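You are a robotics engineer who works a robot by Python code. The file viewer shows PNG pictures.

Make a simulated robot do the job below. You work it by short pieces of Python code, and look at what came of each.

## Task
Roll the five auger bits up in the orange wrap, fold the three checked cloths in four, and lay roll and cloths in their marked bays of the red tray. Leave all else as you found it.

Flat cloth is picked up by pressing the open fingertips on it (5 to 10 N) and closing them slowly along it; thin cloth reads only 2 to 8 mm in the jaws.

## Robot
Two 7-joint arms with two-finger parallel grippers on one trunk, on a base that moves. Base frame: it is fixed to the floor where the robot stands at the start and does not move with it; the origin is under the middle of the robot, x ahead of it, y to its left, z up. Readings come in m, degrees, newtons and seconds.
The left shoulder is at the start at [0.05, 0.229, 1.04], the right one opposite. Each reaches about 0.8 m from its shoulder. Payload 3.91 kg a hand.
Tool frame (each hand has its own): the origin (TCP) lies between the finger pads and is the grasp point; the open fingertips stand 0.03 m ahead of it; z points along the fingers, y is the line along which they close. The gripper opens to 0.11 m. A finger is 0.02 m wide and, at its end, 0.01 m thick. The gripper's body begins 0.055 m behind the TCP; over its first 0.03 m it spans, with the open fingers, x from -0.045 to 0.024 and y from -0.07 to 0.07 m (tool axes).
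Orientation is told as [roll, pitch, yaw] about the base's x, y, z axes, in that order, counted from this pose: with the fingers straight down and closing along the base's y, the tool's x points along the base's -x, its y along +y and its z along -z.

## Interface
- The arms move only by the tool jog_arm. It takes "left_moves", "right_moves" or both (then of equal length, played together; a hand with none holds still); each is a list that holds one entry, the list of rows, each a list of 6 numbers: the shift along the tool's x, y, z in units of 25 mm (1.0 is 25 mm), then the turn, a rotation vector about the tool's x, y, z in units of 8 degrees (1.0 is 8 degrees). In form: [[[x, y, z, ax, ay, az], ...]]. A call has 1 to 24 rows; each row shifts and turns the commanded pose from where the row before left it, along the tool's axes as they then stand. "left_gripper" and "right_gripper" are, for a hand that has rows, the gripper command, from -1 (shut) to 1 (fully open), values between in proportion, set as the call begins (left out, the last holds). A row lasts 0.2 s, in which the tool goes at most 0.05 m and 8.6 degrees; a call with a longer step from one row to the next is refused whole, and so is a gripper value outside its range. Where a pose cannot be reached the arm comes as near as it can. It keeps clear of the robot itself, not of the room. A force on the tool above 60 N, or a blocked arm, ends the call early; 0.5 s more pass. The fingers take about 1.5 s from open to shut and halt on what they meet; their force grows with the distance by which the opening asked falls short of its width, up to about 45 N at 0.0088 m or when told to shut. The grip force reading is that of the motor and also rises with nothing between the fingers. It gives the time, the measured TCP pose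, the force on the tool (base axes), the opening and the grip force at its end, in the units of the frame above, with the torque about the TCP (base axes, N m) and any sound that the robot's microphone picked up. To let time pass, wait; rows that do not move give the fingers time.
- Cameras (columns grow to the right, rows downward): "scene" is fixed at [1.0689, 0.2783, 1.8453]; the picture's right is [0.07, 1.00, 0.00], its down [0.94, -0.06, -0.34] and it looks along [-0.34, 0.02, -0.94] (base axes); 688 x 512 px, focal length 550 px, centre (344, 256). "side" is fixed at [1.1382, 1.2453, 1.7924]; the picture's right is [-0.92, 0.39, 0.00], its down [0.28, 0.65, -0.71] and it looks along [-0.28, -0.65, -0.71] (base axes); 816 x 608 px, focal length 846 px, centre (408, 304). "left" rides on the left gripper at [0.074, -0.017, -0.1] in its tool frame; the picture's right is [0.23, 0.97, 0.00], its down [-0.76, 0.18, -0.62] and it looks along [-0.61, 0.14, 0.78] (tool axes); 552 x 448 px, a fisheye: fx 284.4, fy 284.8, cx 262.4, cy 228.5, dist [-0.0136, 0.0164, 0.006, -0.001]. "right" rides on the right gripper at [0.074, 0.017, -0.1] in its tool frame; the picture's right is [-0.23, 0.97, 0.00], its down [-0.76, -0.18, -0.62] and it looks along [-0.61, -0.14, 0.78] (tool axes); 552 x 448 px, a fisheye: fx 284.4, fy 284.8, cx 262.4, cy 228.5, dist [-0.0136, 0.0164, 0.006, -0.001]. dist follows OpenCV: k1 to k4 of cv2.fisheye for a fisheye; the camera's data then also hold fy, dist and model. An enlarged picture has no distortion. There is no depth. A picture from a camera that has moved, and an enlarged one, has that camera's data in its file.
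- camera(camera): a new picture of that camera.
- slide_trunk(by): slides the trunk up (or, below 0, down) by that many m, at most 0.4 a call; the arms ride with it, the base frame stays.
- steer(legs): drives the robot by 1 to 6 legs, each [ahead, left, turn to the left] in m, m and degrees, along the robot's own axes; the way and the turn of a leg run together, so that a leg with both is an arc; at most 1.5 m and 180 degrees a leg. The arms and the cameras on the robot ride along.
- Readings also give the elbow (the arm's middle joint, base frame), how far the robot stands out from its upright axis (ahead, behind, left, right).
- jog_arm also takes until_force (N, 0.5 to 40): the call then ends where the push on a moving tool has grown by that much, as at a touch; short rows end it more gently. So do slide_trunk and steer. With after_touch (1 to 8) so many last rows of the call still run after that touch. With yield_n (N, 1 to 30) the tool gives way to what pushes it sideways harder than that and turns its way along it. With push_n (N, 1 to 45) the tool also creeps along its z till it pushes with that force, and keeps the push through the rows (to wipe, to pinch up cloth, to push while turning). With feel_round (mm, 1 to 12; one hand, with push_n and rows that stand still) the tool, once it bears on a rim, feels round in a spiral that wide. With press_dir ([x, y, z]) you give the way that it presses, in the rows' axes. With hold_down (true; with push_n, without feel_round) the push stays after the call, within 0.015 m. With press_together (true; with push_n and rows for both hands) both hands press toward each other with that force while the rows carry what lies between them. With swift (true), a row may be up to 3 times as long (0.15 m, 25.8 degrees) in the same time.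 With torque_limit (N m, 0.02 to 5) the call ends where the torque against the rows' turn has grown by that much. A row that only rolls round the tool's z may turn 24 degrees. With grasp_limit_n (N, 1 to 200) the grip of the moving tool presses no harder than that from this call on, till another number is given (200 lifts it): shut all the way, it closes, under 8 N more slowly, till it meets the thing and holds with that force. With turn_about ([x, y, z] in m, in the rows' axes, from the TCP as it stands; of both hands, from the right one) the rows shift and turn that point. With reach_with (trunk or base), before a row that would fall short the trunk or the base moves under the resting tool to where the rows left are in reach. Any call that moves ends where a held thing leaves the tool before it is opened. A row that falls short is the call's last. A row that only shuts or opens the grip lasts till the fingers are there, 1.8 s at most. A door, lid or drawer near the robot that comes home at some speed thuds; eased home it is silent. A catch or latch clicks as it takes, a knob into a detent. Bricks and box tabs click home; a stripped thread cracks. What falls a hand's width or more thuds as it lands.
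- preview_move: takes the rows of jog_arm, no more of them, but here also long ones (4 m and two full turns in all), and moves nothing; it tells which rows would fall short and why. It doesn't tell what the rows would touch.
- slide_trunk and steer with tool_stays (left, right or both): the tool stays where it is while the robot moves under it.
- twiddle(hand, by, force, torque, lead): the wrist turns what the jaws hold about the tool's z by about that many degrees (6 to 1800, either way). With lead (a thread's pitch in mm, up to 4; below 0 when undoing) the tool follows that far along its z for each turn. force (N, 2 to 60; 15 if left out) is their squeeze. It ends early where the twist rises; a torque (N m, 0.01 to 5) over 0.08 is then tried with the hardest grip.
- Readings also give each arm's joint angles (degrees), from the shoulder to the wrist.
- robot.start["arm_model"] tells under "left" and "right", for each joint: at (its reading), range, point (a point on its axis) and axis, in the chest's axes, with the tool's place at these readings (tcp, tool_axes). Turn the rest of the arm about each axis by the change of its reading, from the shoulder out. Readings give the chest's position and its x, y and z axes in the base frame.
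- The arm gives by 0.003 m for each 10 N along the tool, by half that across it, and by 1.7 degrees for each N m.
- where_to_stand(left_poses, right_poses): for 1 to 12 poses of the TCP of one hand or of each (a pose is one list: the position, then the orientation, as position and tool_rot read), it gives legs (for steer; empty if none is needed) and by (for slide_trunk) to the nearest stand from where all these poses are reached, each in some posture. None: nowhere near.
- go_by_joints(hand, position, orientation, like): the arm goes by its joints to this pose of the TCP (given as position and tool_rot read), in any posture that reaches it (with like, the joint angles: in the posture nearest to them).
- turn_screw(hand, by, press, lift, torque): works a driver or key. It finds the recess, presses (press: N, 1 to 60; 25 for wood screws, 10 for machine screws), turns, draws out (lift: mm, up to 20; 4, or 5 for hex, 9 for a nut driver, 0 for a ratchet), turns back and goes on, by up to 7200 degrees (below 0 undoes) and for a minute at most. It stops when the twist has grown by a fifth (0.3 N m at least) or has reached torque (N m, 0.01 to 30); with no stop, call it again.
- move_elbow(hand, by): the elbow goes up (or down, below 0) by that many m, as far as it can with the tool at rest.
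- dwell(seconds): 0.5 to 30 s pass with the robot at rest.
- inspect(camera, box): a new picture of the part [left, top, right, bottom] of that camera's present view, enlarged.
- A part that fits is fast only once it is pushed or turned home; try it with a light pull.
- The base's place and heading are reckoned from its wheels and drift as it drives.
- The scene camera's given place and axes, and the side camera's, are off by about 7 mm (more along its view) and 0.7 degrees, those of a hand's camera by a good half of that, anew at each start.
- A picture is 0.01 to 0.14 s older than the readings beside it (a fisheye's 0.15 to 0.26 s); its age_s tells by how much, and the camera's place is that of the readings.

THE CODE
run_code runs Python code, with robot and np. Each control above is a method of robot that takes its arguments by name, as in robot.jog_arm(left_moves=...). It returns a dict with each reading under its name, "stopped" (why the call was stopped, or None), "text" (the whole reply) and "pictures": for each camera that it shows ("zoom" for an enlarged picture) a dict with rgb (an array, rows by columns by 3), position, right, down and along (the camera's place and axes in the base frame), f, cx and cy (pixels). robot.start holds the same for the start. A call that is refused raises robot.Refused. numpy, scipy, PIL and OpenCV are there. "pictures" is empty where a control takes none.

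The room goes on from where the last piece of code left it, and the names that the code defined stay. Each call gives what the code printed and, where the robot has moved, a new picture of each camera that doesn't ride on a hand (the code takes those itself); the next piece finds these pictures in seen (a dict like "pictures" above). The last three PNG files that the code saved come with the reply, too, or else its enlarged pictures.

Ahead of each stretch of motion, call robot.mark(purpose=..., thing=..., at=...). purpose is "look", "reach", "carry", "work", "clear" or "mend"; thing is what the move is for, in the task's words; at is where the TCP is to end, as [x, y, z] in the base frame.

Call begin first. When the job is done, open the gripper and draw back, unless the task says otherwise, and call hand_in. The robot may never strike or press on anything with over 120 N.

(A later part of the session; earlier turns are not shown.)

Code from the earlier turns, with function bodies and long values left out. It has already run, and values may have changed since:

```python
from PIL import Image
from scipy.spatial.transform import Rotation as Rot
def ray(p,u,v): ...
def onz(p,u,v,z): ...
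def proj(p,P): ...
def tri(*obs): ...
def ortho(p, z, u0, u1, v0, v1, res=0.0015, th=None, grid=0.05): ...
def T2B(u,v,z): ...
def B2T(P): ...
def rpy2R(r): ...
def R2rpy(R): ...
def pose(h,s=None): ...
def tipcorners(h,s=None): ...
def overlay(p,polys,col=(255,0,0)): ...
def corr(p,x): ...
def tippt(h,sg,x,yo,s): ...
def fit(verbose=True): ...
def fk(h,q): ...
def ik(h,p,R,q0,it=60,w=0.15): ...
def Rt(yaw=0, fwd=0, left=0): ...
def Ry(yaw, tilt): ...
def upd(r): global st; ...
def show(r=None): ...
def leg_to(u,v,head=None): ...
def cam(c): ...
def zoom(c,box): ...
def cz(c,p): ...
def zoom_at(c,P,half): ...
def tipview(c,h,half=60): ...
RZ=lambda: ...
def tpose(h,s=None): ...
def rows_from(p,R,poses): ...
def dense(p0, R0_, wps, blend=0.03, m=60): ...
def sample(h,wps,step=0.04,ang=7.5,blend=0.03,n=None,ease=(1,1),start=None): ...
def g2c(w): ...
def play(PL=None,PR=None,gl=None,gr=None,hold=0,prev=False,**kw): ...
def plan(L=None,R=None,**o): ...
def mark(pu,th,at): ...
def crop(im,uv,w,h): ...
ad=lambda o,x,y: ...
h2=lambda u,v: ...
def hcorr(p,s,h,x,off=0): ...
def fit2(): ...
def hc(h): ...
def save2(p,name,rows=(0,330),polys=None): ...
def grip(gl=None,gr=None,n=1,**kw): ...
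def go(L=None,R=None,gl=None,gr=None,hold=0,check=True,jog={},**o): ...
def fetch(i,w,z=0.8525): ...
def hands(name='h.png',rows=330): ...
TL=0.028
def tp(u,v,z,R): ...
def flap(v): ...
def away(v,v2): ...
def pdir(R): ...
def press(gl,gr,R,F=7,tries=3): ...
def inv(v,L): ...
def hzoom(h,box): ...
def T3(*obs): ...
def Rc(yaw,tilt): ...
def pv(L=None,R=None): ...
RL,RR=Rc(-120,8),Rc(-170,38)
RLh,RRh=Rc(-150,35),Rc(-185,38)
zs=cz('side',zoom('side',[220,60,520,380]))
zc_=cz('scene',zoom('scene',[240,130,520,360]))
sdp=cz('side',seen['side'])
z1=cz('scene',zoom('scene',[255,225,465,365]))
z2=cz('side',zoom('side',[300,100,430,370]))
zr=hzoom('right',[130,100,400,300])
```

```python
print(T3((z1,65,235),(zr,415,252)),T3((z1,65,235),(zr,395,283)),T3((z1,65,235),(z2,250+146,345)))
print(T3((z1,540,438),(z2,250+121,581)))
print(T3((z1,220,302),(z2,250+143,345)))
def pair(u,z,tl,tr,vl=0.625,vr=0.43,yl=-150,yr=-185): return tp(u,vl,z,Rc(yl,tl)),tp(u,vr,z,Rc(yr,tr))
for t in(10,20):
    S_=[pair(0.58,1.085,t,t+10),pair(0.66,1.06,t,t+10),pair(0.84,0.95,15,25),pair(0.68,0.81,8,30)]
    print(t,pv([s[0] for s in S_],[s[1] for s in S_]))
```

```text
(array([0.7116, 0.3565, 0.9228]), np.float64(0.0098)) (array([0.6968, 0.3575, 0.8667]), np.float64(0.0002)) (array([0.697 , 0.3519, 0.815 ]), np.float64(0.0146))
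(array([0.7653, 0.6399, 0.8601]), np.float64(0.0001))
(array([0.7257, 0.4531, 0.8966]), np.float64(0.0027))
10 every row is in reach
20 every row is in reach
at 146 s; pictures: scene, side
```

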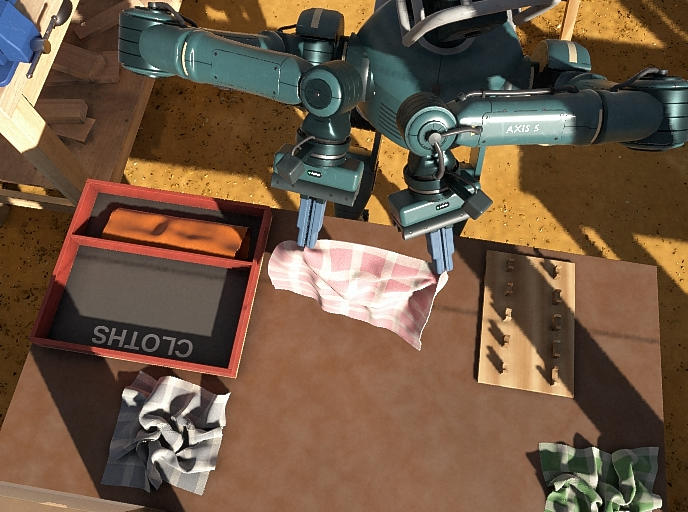

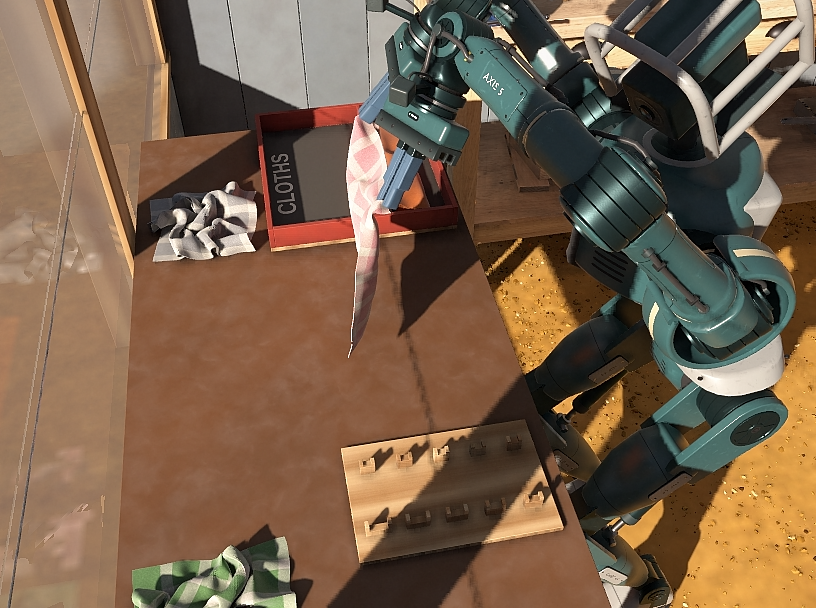

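```python
def pair(u,z,tl,tr,vl=0.655,vr=0.459,yl=-140,yr=-178): return tp(u,vl,z,Rc(yl,tl)),tp(u,vr,z,Rc(yr,tr))
S_=[pair(0.575,1.105,15,25),pair(0.62,1.072,12,25),pair(0.70,1.035,12,25),pair(0.815,0.955,12,28)]
mark('work','pink checked cloth',S_[-1][0][0])
go([s[0] for s in S_],[s[1] for s in S_],step=0.022,blend=0.03,hold=2);show()
p,q=hands()
zs=cz('side',zoom('side',[240,180,500,420]));zc_=cz('scene',zoom('scene',[250,230,480,420]))
Image.fromarray(np.hstack([zs['rgb'][48:560,60:756],zc_['rgb']])).save('b.png')
```

```text
l T [0.8109 0.6524 0.9833] rpy [-0.2, 12.6, -152.6] F [0.1, -0.3, -0.3] w 0.0015 g 27.2 q [116, 10, -109, 68, 107, -89, -88]
r T [0.802  0.4581 0.9793] rpy [0.1, 27.9, 169.5] F [-0.5, -0.5, -0.4] w 0.0024 g 30.1 q [117, 34, -106, 98, -93, 74, 64]
t 150.6 stopped None base [0.3808, 0.5092, -12.0] chest [0.3787, 0.5105, 1.0381]
at 151 s; pictures: scene, side, h.png, b.png
```

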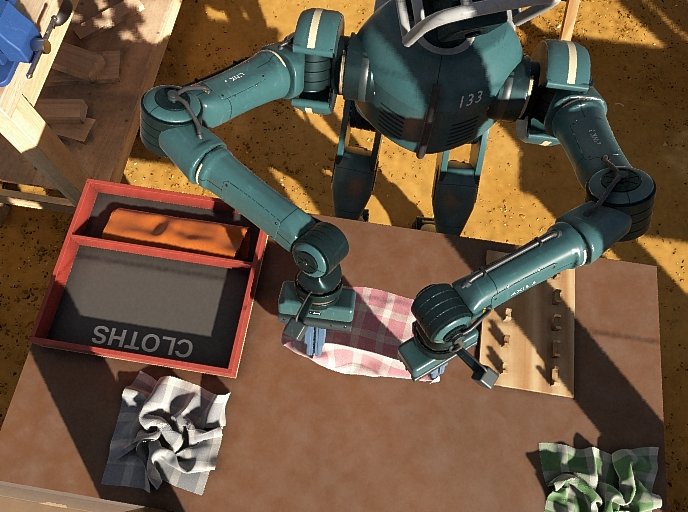

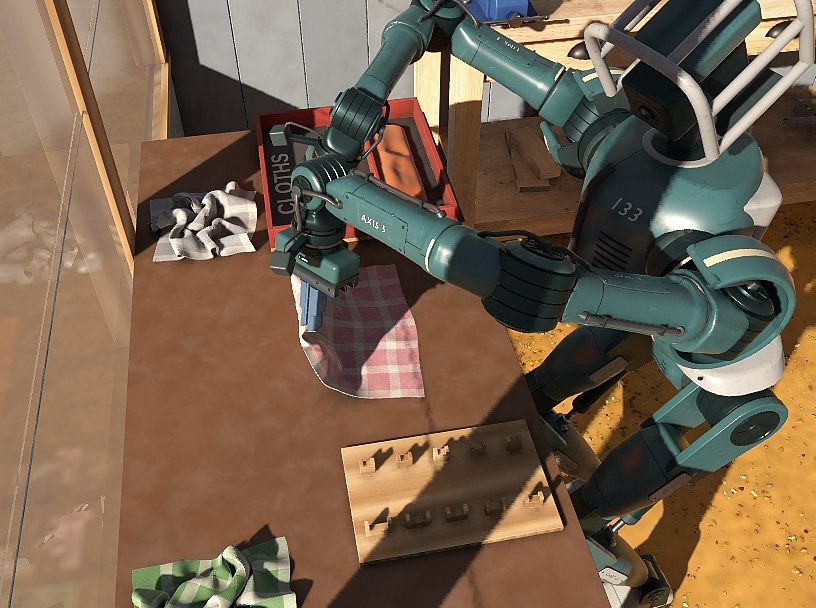

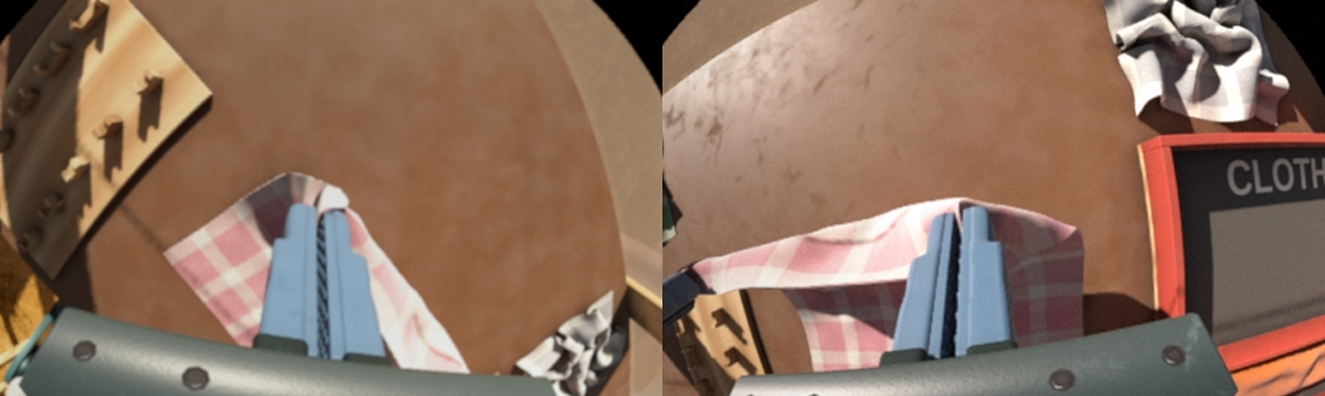

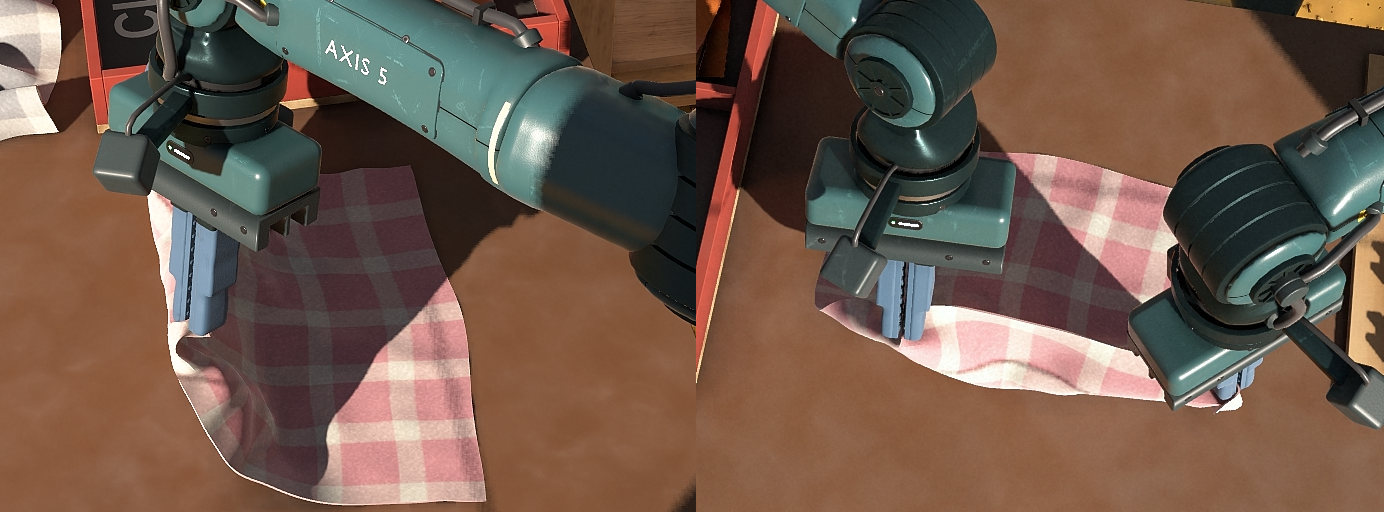

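```python
def OZ(p,u,v,z=0.803): return B2T(onz(p,u,v,z)).round(4)
print(OZ(zs,471,214),OZ(zs,546,549),OZ(p,164/1.2,253/1.2))
Image.fromarray(ortho(zs,0.803,0.62,0.88,0.34,0.72,0.0005)).save('a.png')
zr=hzoom('right',[190,120,390,300]);zl=hzoom('left',[200,110,340,230]);Image.fromarray(np.hstack([zl['rgb'],zr['rgb']])).save('h.png')
```

```text
[0.6536 0.3862 0.803 ] [0.6598 0.6862 0.803 ] [0.6622 0.6836 0.803 ]
at 151 s; pictures: a.png, h.png
```

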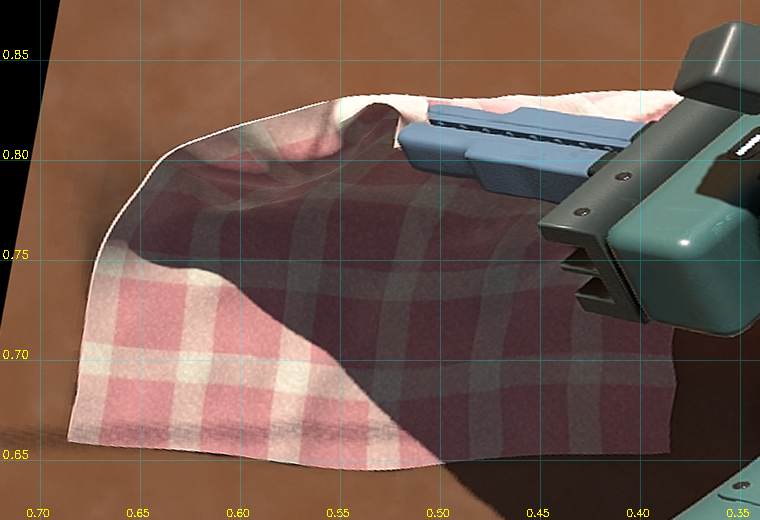

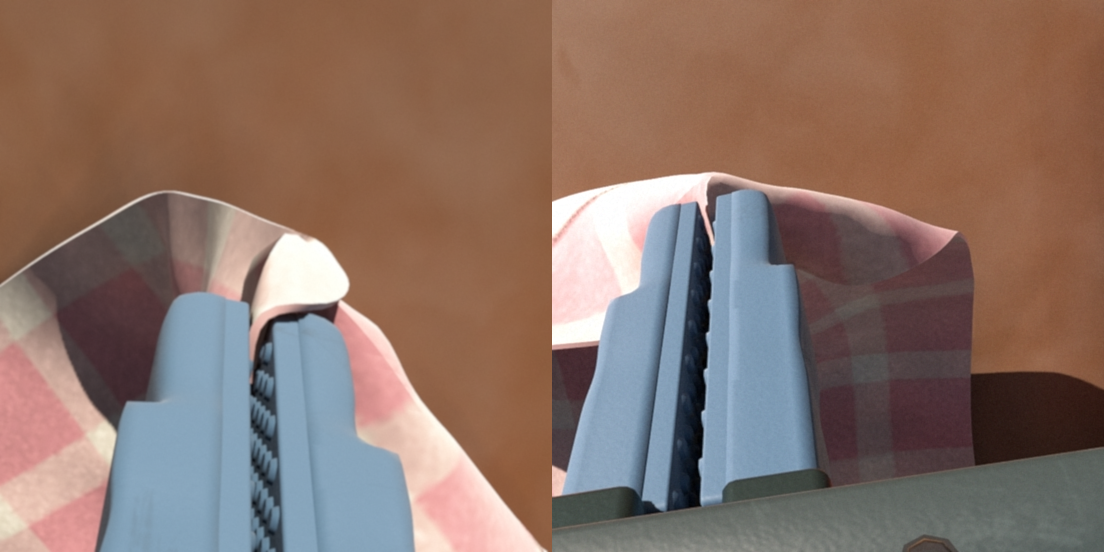

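```python
WL=[tp(0.765,0.659,0.925,Rc(-135,10)),tp(0.705,0.663,0.88,Rc(-125,8)),tp(0.679,0.664,0.832,Rc(-122,8))]
WR=[tp(0.76,0.458,0.925,Rc(-178,28)),tp(0.698,0.456,0.885,Rc(-178,28)),tp(0.668,0.456,0.842,Rc(-178,28))]
mark('work','pink checked cloth',WL[-1][0])
go(WL,WR,step=0.02,blend=0.03,hold=2);show()
p,q=hands()
zs=cz('side',zoom('side',[280,220,480,420]));zc_=cz('scene',zoom('scene',[260,240,470,400]))
Image.fromarray(np.hstack([zs['rgb'][48:560,100:716],zc_['rgb']])).save('b.png')
```

```text
l T [0.6766 0.6599 0.8601] rpy [0.0, 7.6, -135.0] F [-0.1, -0.9, -0.2] w 0.0015 g 27.4 q [114, 20, -115, 106, 102, -74, -45]
r T [0.6544 0.456  0.8677] rpy [-0.1, 27.9, 169.1] F [0.4, -0.6, 0.0] w 0.0024 g 29.9 q [112, 42, -114, 134, -113, 74, 96]
t 153.8 stopped None base [0.3808, 0.5092, -12.0] chest [0.3788, 0.5105, 1.0394]
at 154 s; pictures: scene, side, h.png, b.png
```

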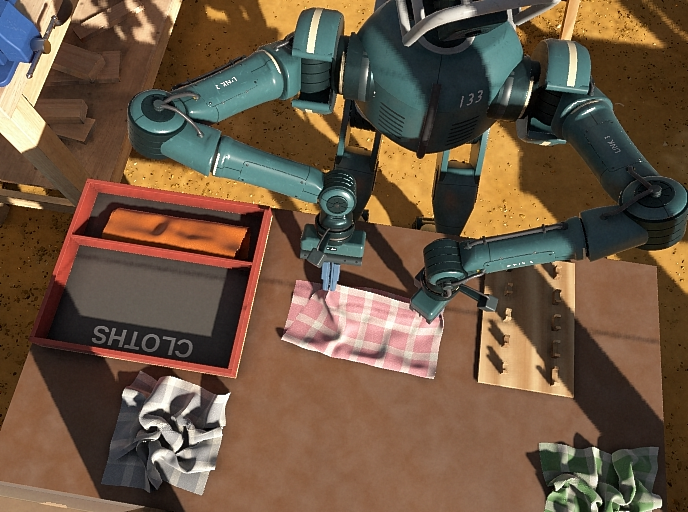

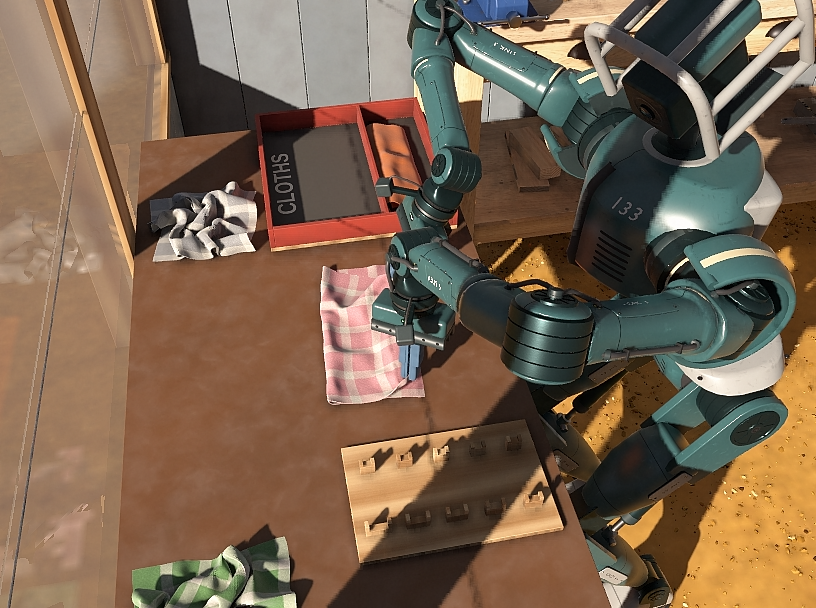

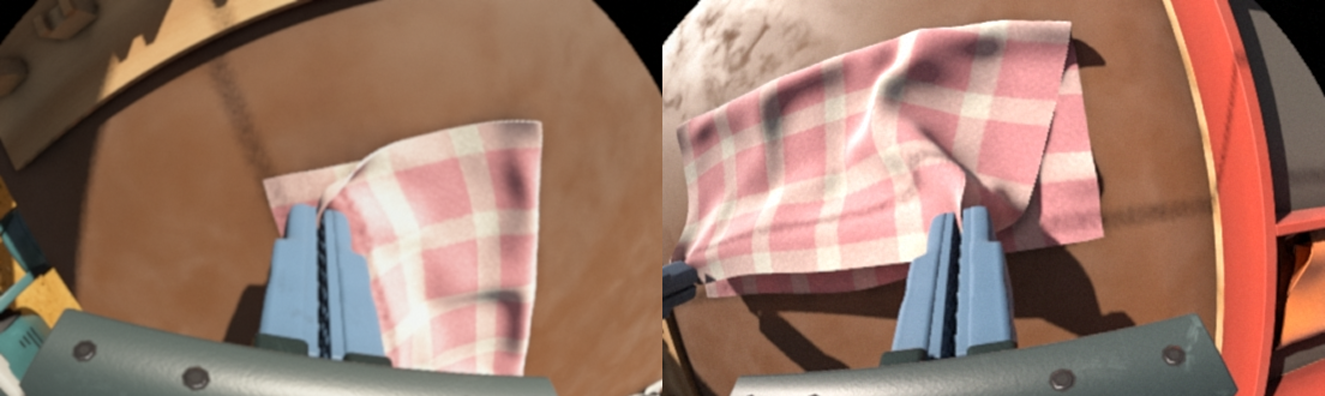

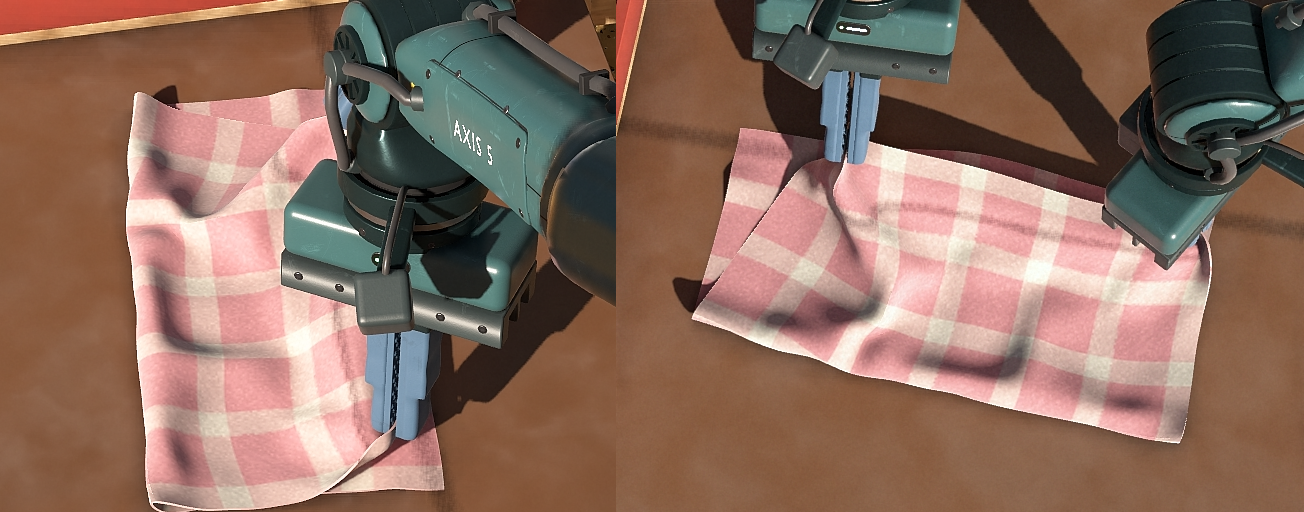

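```python
z1=cz('scene',zoom('scene',[285,260,365,320]));zr=hzoom('right',[200,150,380,290])
Image.fromarray(np.hstack([z1['rgb'],zr['rgb'][20:532]])).save('a.png')
Image.fromarray(hc('left')['rgb']).save('h.png')
```

```text
at 154 s; pictures: a.png, h.png
```

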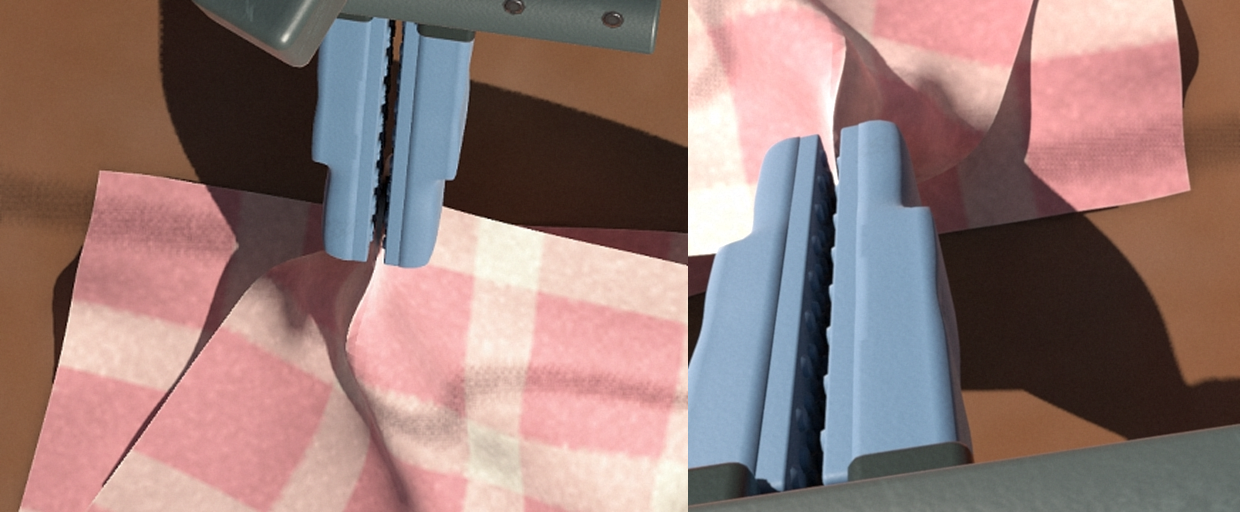

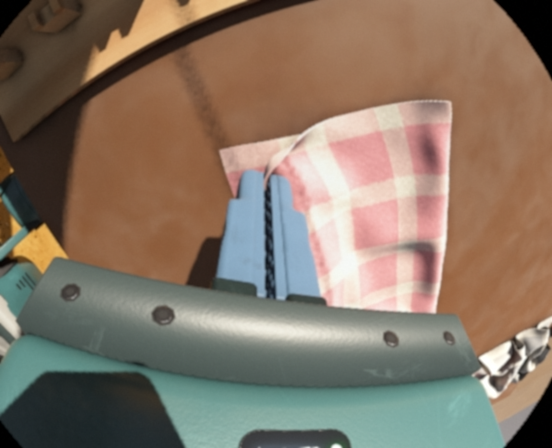

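```python
RLe,RRe=Rc(-122,8),Rc(-178,25)
WL=[tp(0.676,0.665,0.822,RLe),tp(0.674,0.667,0.812,RLe),tp(0.674,0.667,0.809,RLe)]
WR=[tp(0.668,0.457,0.833,RRe),tp(0.667,0.478,0.817,RRe),tp(0.666,0.487,0.812,RRe)]
go(WL,WR,n=7,blend=0.005);show()
p,q=hands()
z1=cz('scene',zoom('scene',[275,255,395,345]));Image.fromarray(z1['rgb']).save('a.png')
```

```text
l T [0.672  0.6637 0.8375] rpy [0.1, 8.3, -135.0] F [0.2, -0.5, 0.2] w 0.0015 g 27.0 q [112, 20, -117, 107, 99, -72, -42]
r T [0.655  0.4863 0.8379] rpy [0.4, 25.2, 169.2] F [0.4, -1.4, 2.4] w 0.0024 g 30.4 q [108, 34, -114, 130, -114, 73, 100]
t 155.6 stopped None base [0.3808, 0.5092, -12.0] chest [0.3787, 0.5105, 1.039]
at 156 s; pictures: scene, side, h.png, a.png
```

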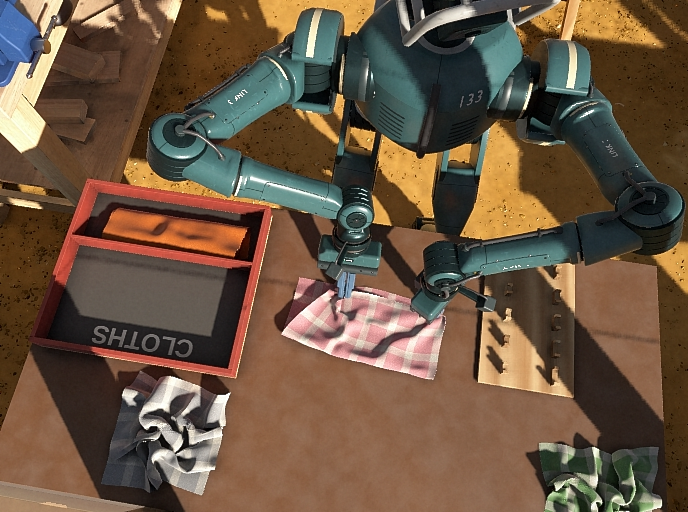

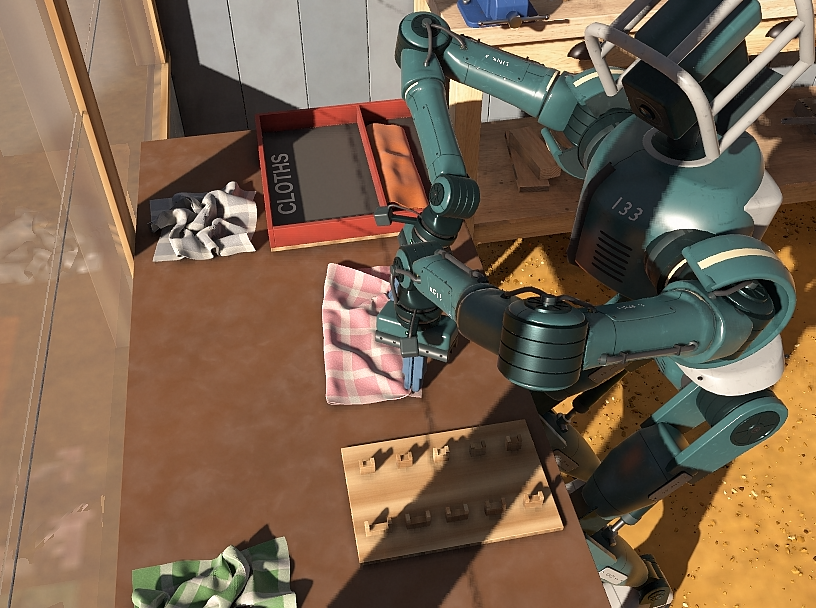

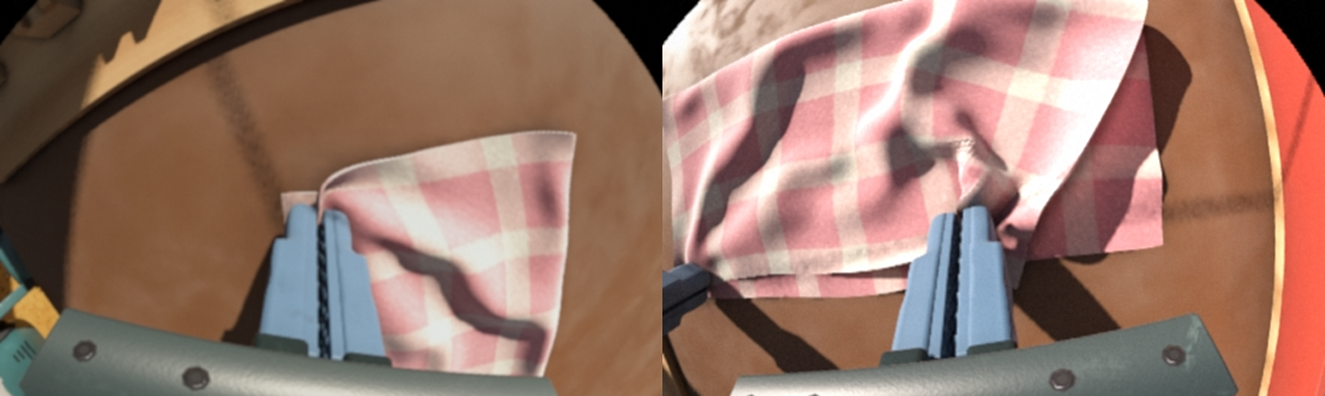

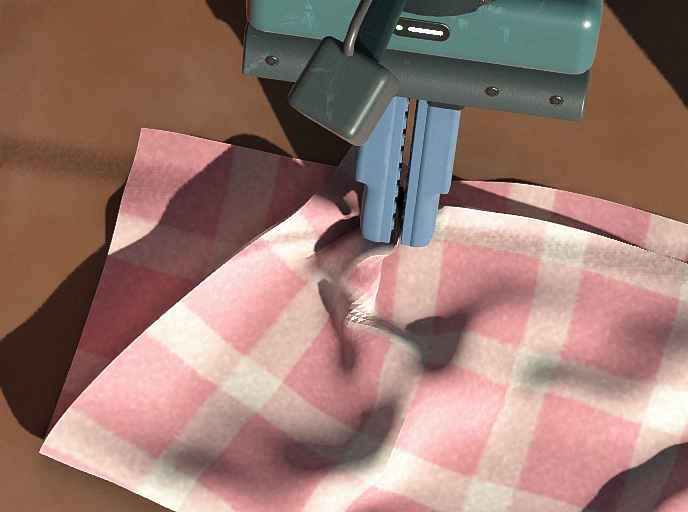

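```python
go(R=[tp(0.665,0.454,0.8135,RRe)],n=4)
mark('clear','pink checked cloth',tp(0.665,0.43,0.812,RRe)[0])
go(L=[tp(0.664,0.673,0.810,RLe)],R=[tp(0.664,0.430,0.8115,RRe)],gl=0.028,gr=0.046,n=3,hold=1,ease=(1,0));show()
p,q=hands()
z1=cz('scene',zoom('scene',[260,245,470,400]));Image.fromarray(ortho(z1,0.806,0.60,0.86,0.34,0.72,0.0005)).save('a.png')
```

```text
l T [0.6615 0.6707 0.8372] rpy [0.2, 8.1, -134.6] F [0.4, -0.2, -0.2] w 0.0275 g 0.1 q [112, 22, -117, 110, 98, -72, -41]
r T [0.6525 0.4291 0.8366] rpy [0.2, 24.7, 169.4] F [0.3, -0.4, -0.5] w 0.0466 g 0.1 q [110, 46, -118, 134, -116, 70, 92]
t 157.8 stopped None base [0.3808, 0.5092, -12.0] chest [0.3789, 0.5105, 1.0388]
at 158 s; pictures: scene, side, h.png, a.png
```

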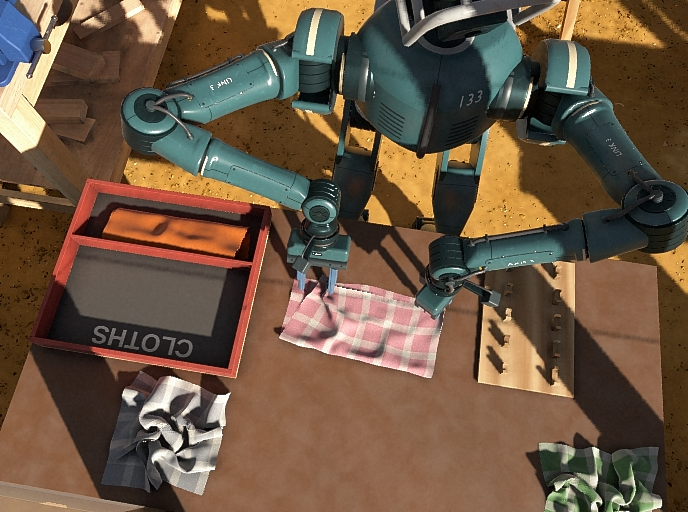

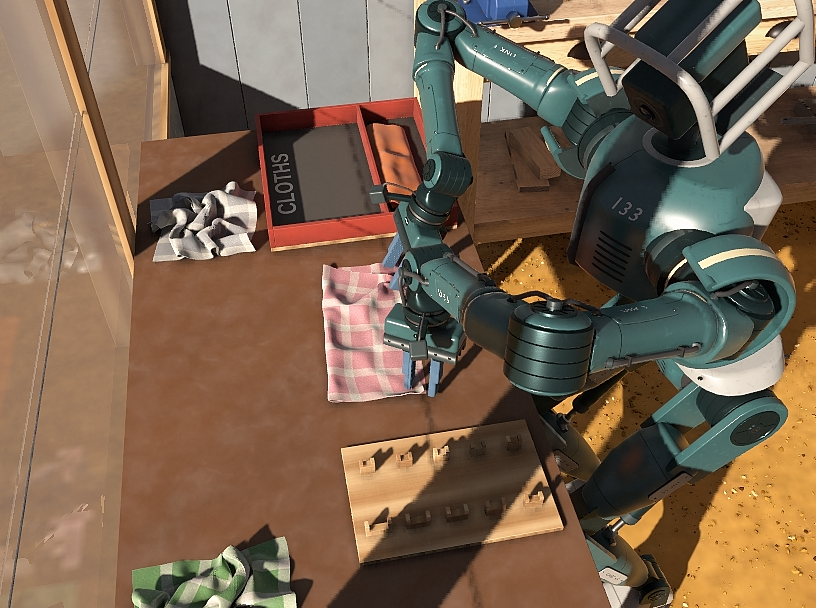

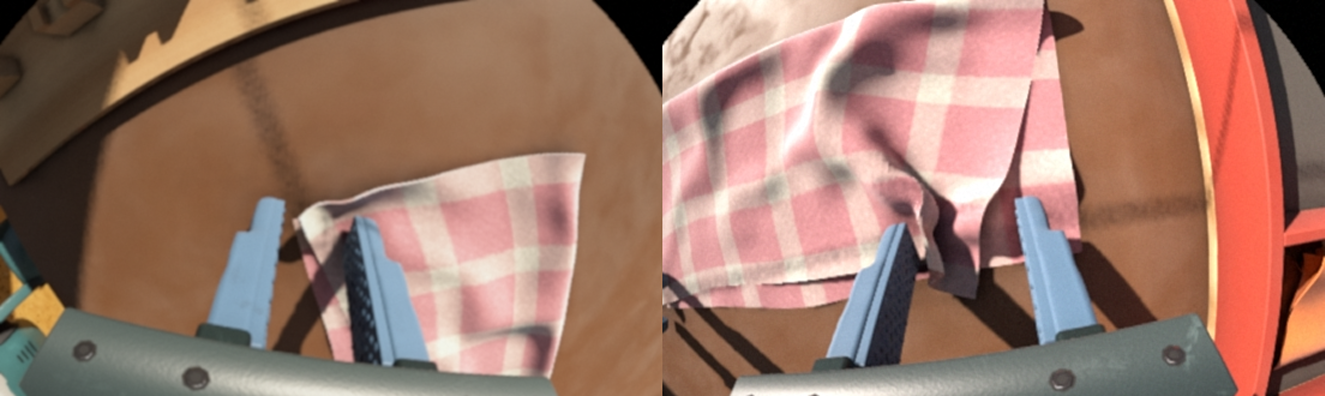

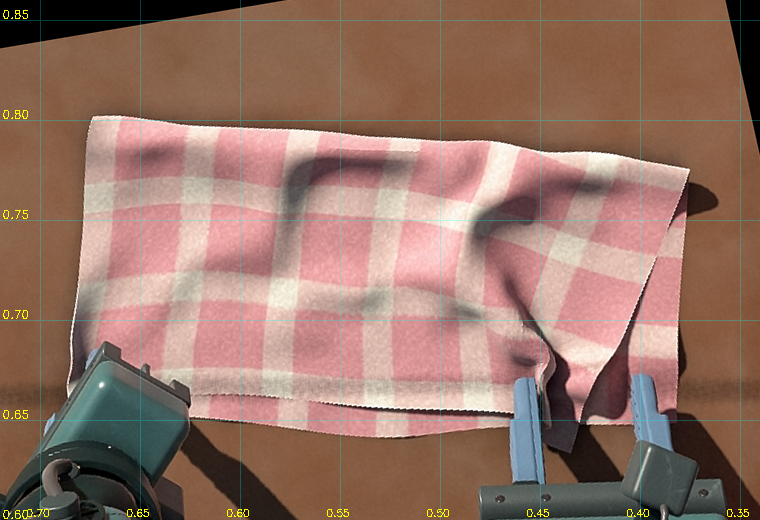

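```python
def lean(R,left): return Rot.from_euler('x',left,degrees=True).as_matrix()@R
Rd=lean(Rc(-180,12),-6)
mark('mend','pink checked cloth',tp(0.657,0.41,0.812,Rd)[0])
go(L=[tp(0.664,0.675,0.87,RLe),tp(0.83,0.89,0.92,Rc(-130,15))],R=[tp(0.662,0.428,0.838,RRe),tp(0.657,0.412,0.836,Rd),tp(0.657,0.411,0.819,Rd)],step=0.04,blend=0.012,n=10)
r=go(R=[tp(0.657,0.411,0.806,Rd)],n=5,ease=(0,0),jog=dict(until_force=1.8));show()
q=hc('right');save2(q,'a.png')
p0,R_=tpose('right')
go(R=[(p0+[0.012,-0.046,0],R_)],n=8,jog=dict(push_n=2,press_dir=pdir(R_)));show()
q=hc('right');save2(q,'h.png')
```

```text
l T [0.8274 0.8833 0.9464] rpy [-0.2, 14.7, -143.0] F [0.5, -0.7, -0.3] w 0.0275 g 0.0 q [117, 37, -118, 76, 99, -84, -97]
r T [0.6515 0.4146 0.8338] rpy [6.2, 11.7, 168.2] F [0.3, -0.4, 1.1] w 0.0466 g 0.0 q [111, 43, -118, 126, -98, 75, 83]
t 162.2 stopped stopped in row 5 (right hand): the force on the tool changed by as much as was asked; the commanded pose now lies on the row's line, as far along as the tool got base [0.3808, 0.5092, -12.0] chest [0.3789, 0.5106, 1.0384]
l T [0.8272 0.8834 0.9464] rpy [-0.2, 14.7, -143.0] F [0.6, -0.8, -0.1] w 0.0275 g 0.0 q [117, 37, -118, 76, 99, -84, -97]
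r T [0.6635 0.3679 0.8335] rpy [5.8, 11.7, 168.2] F [0.7, 0.8, 2.1] w 0.0466 g 0.6 q [112, 52, -119, 125, -99, 75, 73]
t 164.2 stopped None base [0.3808, 0.5092, -12.0] chest [0.3788, 0.5107, 1.0384]
at 164 s; pictures: scene, side, a.png, h.png
```

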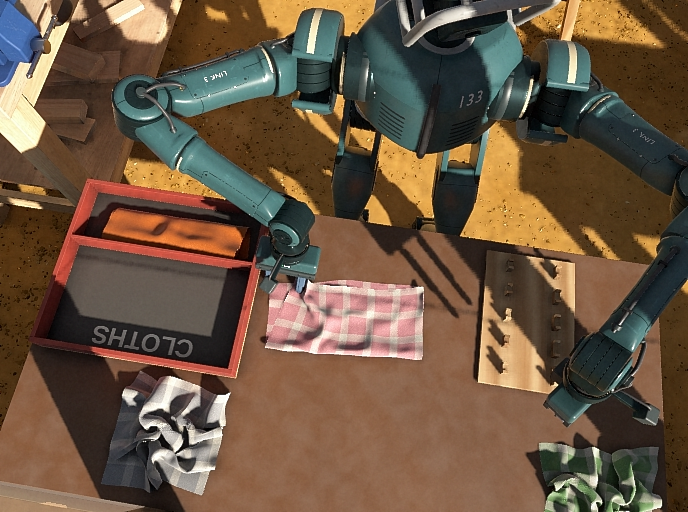

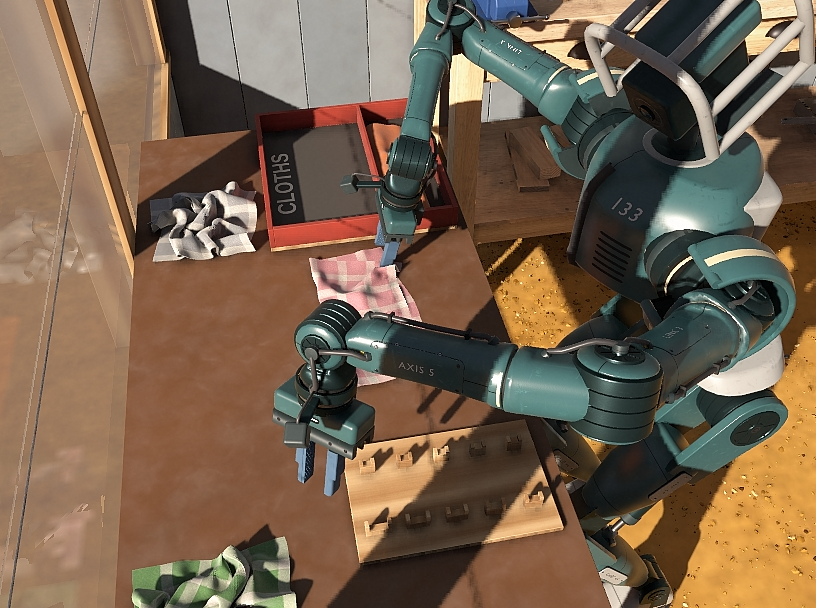

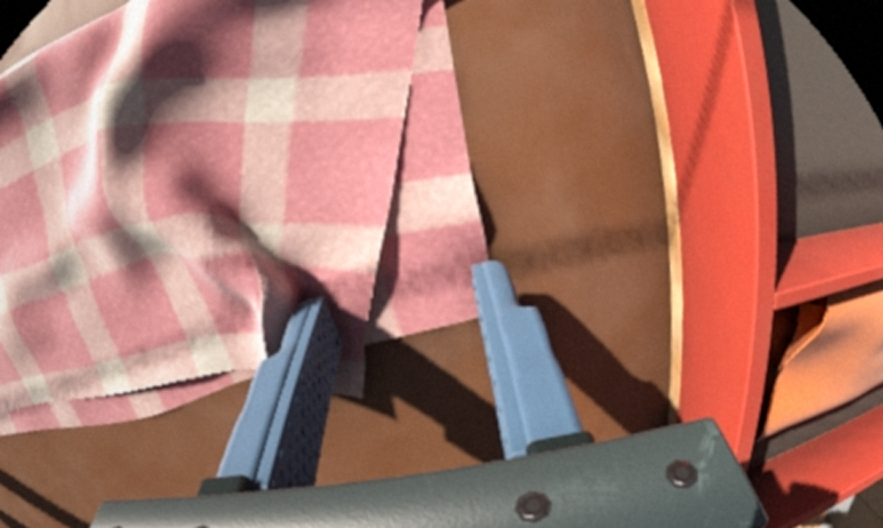

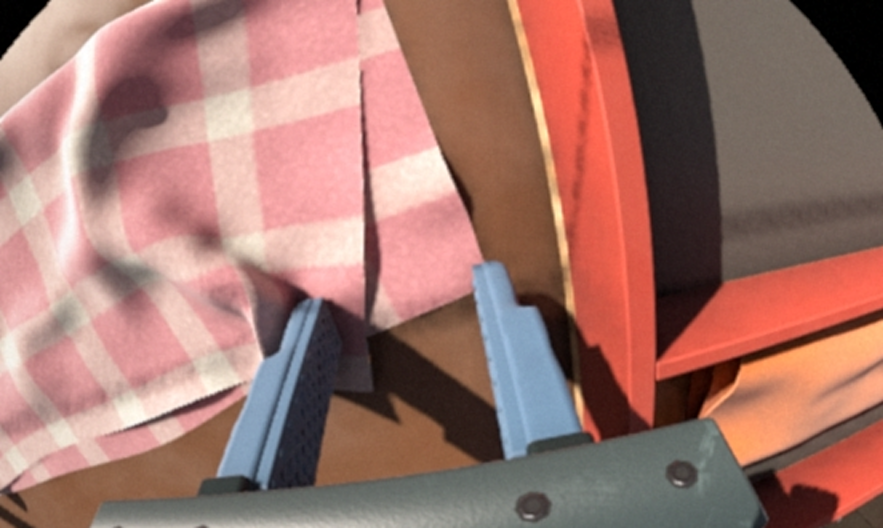

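```python
p0,R_=tpose('right');t0=p0+TL*R_[:,2];print(t0)
Ru=Rc(-172,10);vf=t0[1]+0.0283
cu=(t0[0]-0.001,vf+0.0135)
mark('mend','pink checked cloth',tp(*cu,0.808,Ru)[0])
go(R=[tp(t0[0],t0[1],0.835,R_),tp(*cu,0.838,Ru)],n=4,blend=0.01)
go(R=[tp(*cu,0.836,Ru)],gr=0.02,n=1,hold=1)
q=hc('right');save2(q,'a.png')
go(R=[tp(*cu,0.812,Ru)],n=3)
press(None,0.02,Ru,F=5);show()
q=hc('right');save2(q,'h.png')
```

```text
[0.6692 0.3652 0.8062]
l T [0.8274 0.8834 0.9465] rpy [-0.2, 14.7, -143.0] F [0.4, -0.7, -0.3] w 0.0275 g 0.0 q [117, 37, -118, 76, 99, -84, -97]
r T [0.6626 0.4066 0.8307] rpy [0.0, 10.3, 175.1] F [-0.3, 0.0, 2.3] w 0.0201 g 0.0 q [109, 49, -116, 124, -96, 69, 67]
t 169.5 stopped None base [0.3808, 0.5092, -12.0] chest [0.3789, 0.5105, 1.0379]
at 169 s; pictures: scene, side, a.png, h.png
```

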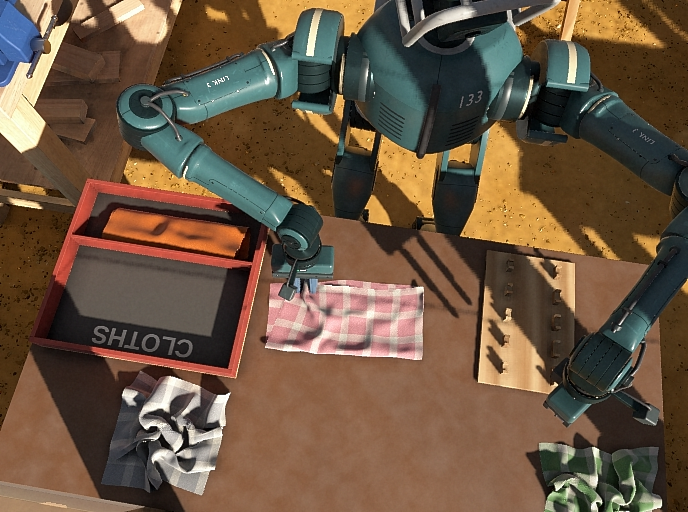

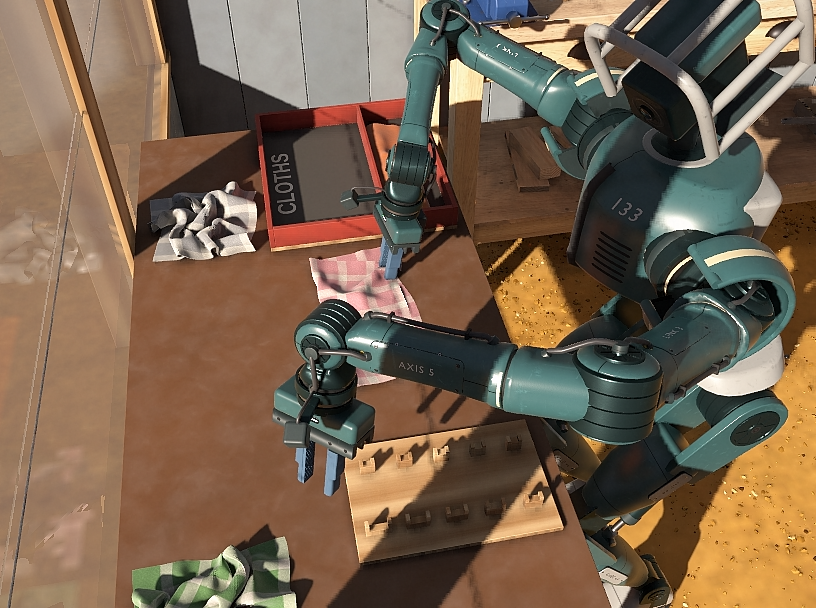

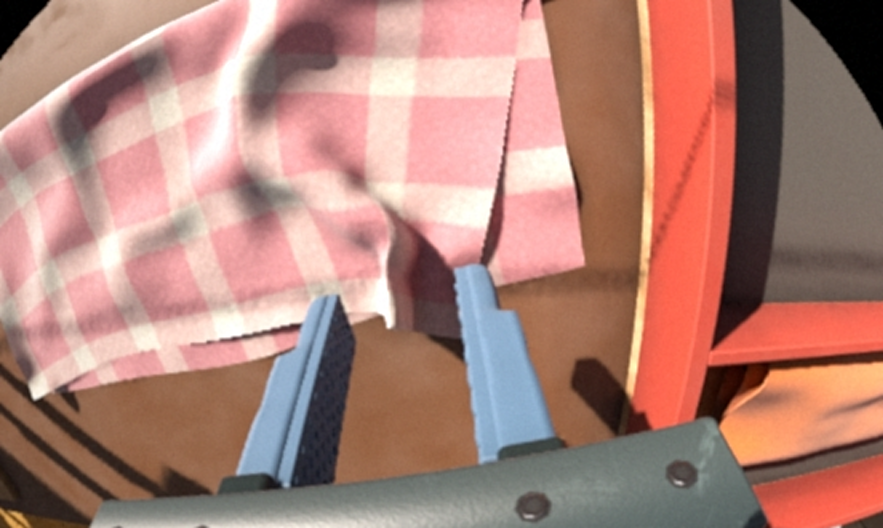

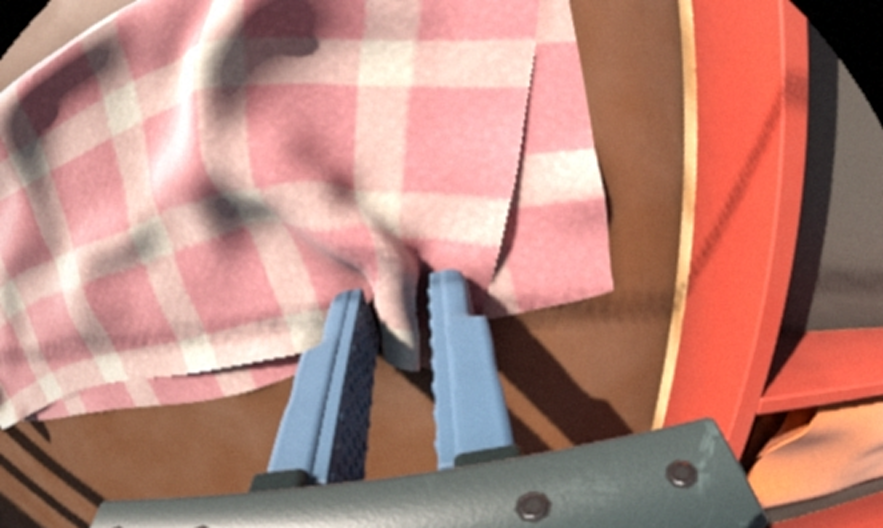

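```python
p0,R_=tpose('right')
go(R=[(p0+0.020*np.array([0.2,-0.98,0]),R_)],gr=0.060,n=4,ease=(1,0),jog=dict(push_n=5,press_dir=pdir(R_)));show()
q=hc('right');save2(q,'h.png')
z1=cz('scene',zoom('scene',[245,245,455,400]));Image.fromarray(ortho(z1,0.806,0.60,0.86,0.30,0.68,0.0005)).save('a.png')
```

```text
l T [0.8272 0.8835 0.9464] rpy [-0.2, 14.7, -143.0] F [0.4, -0.2, 0.0] w 0.0275 g 0.0 q [117, 37, -118, 76, 99, -84, -97]
r T [0.6668 0.388  0.8304] rpy [-0.1, 10.4, 175.2] F [0.0, 1.4, 4.6] w 0.0598 g 0.1 q [109, 53, -117, 123, -96, 69, 63]
t 170.7 stopped None base [0.3808, 0.5092, -12.0] chest [0.3787, 0.5107, 1.0379]
at 171 s; pictures: scene, side, h.png, a.png
```

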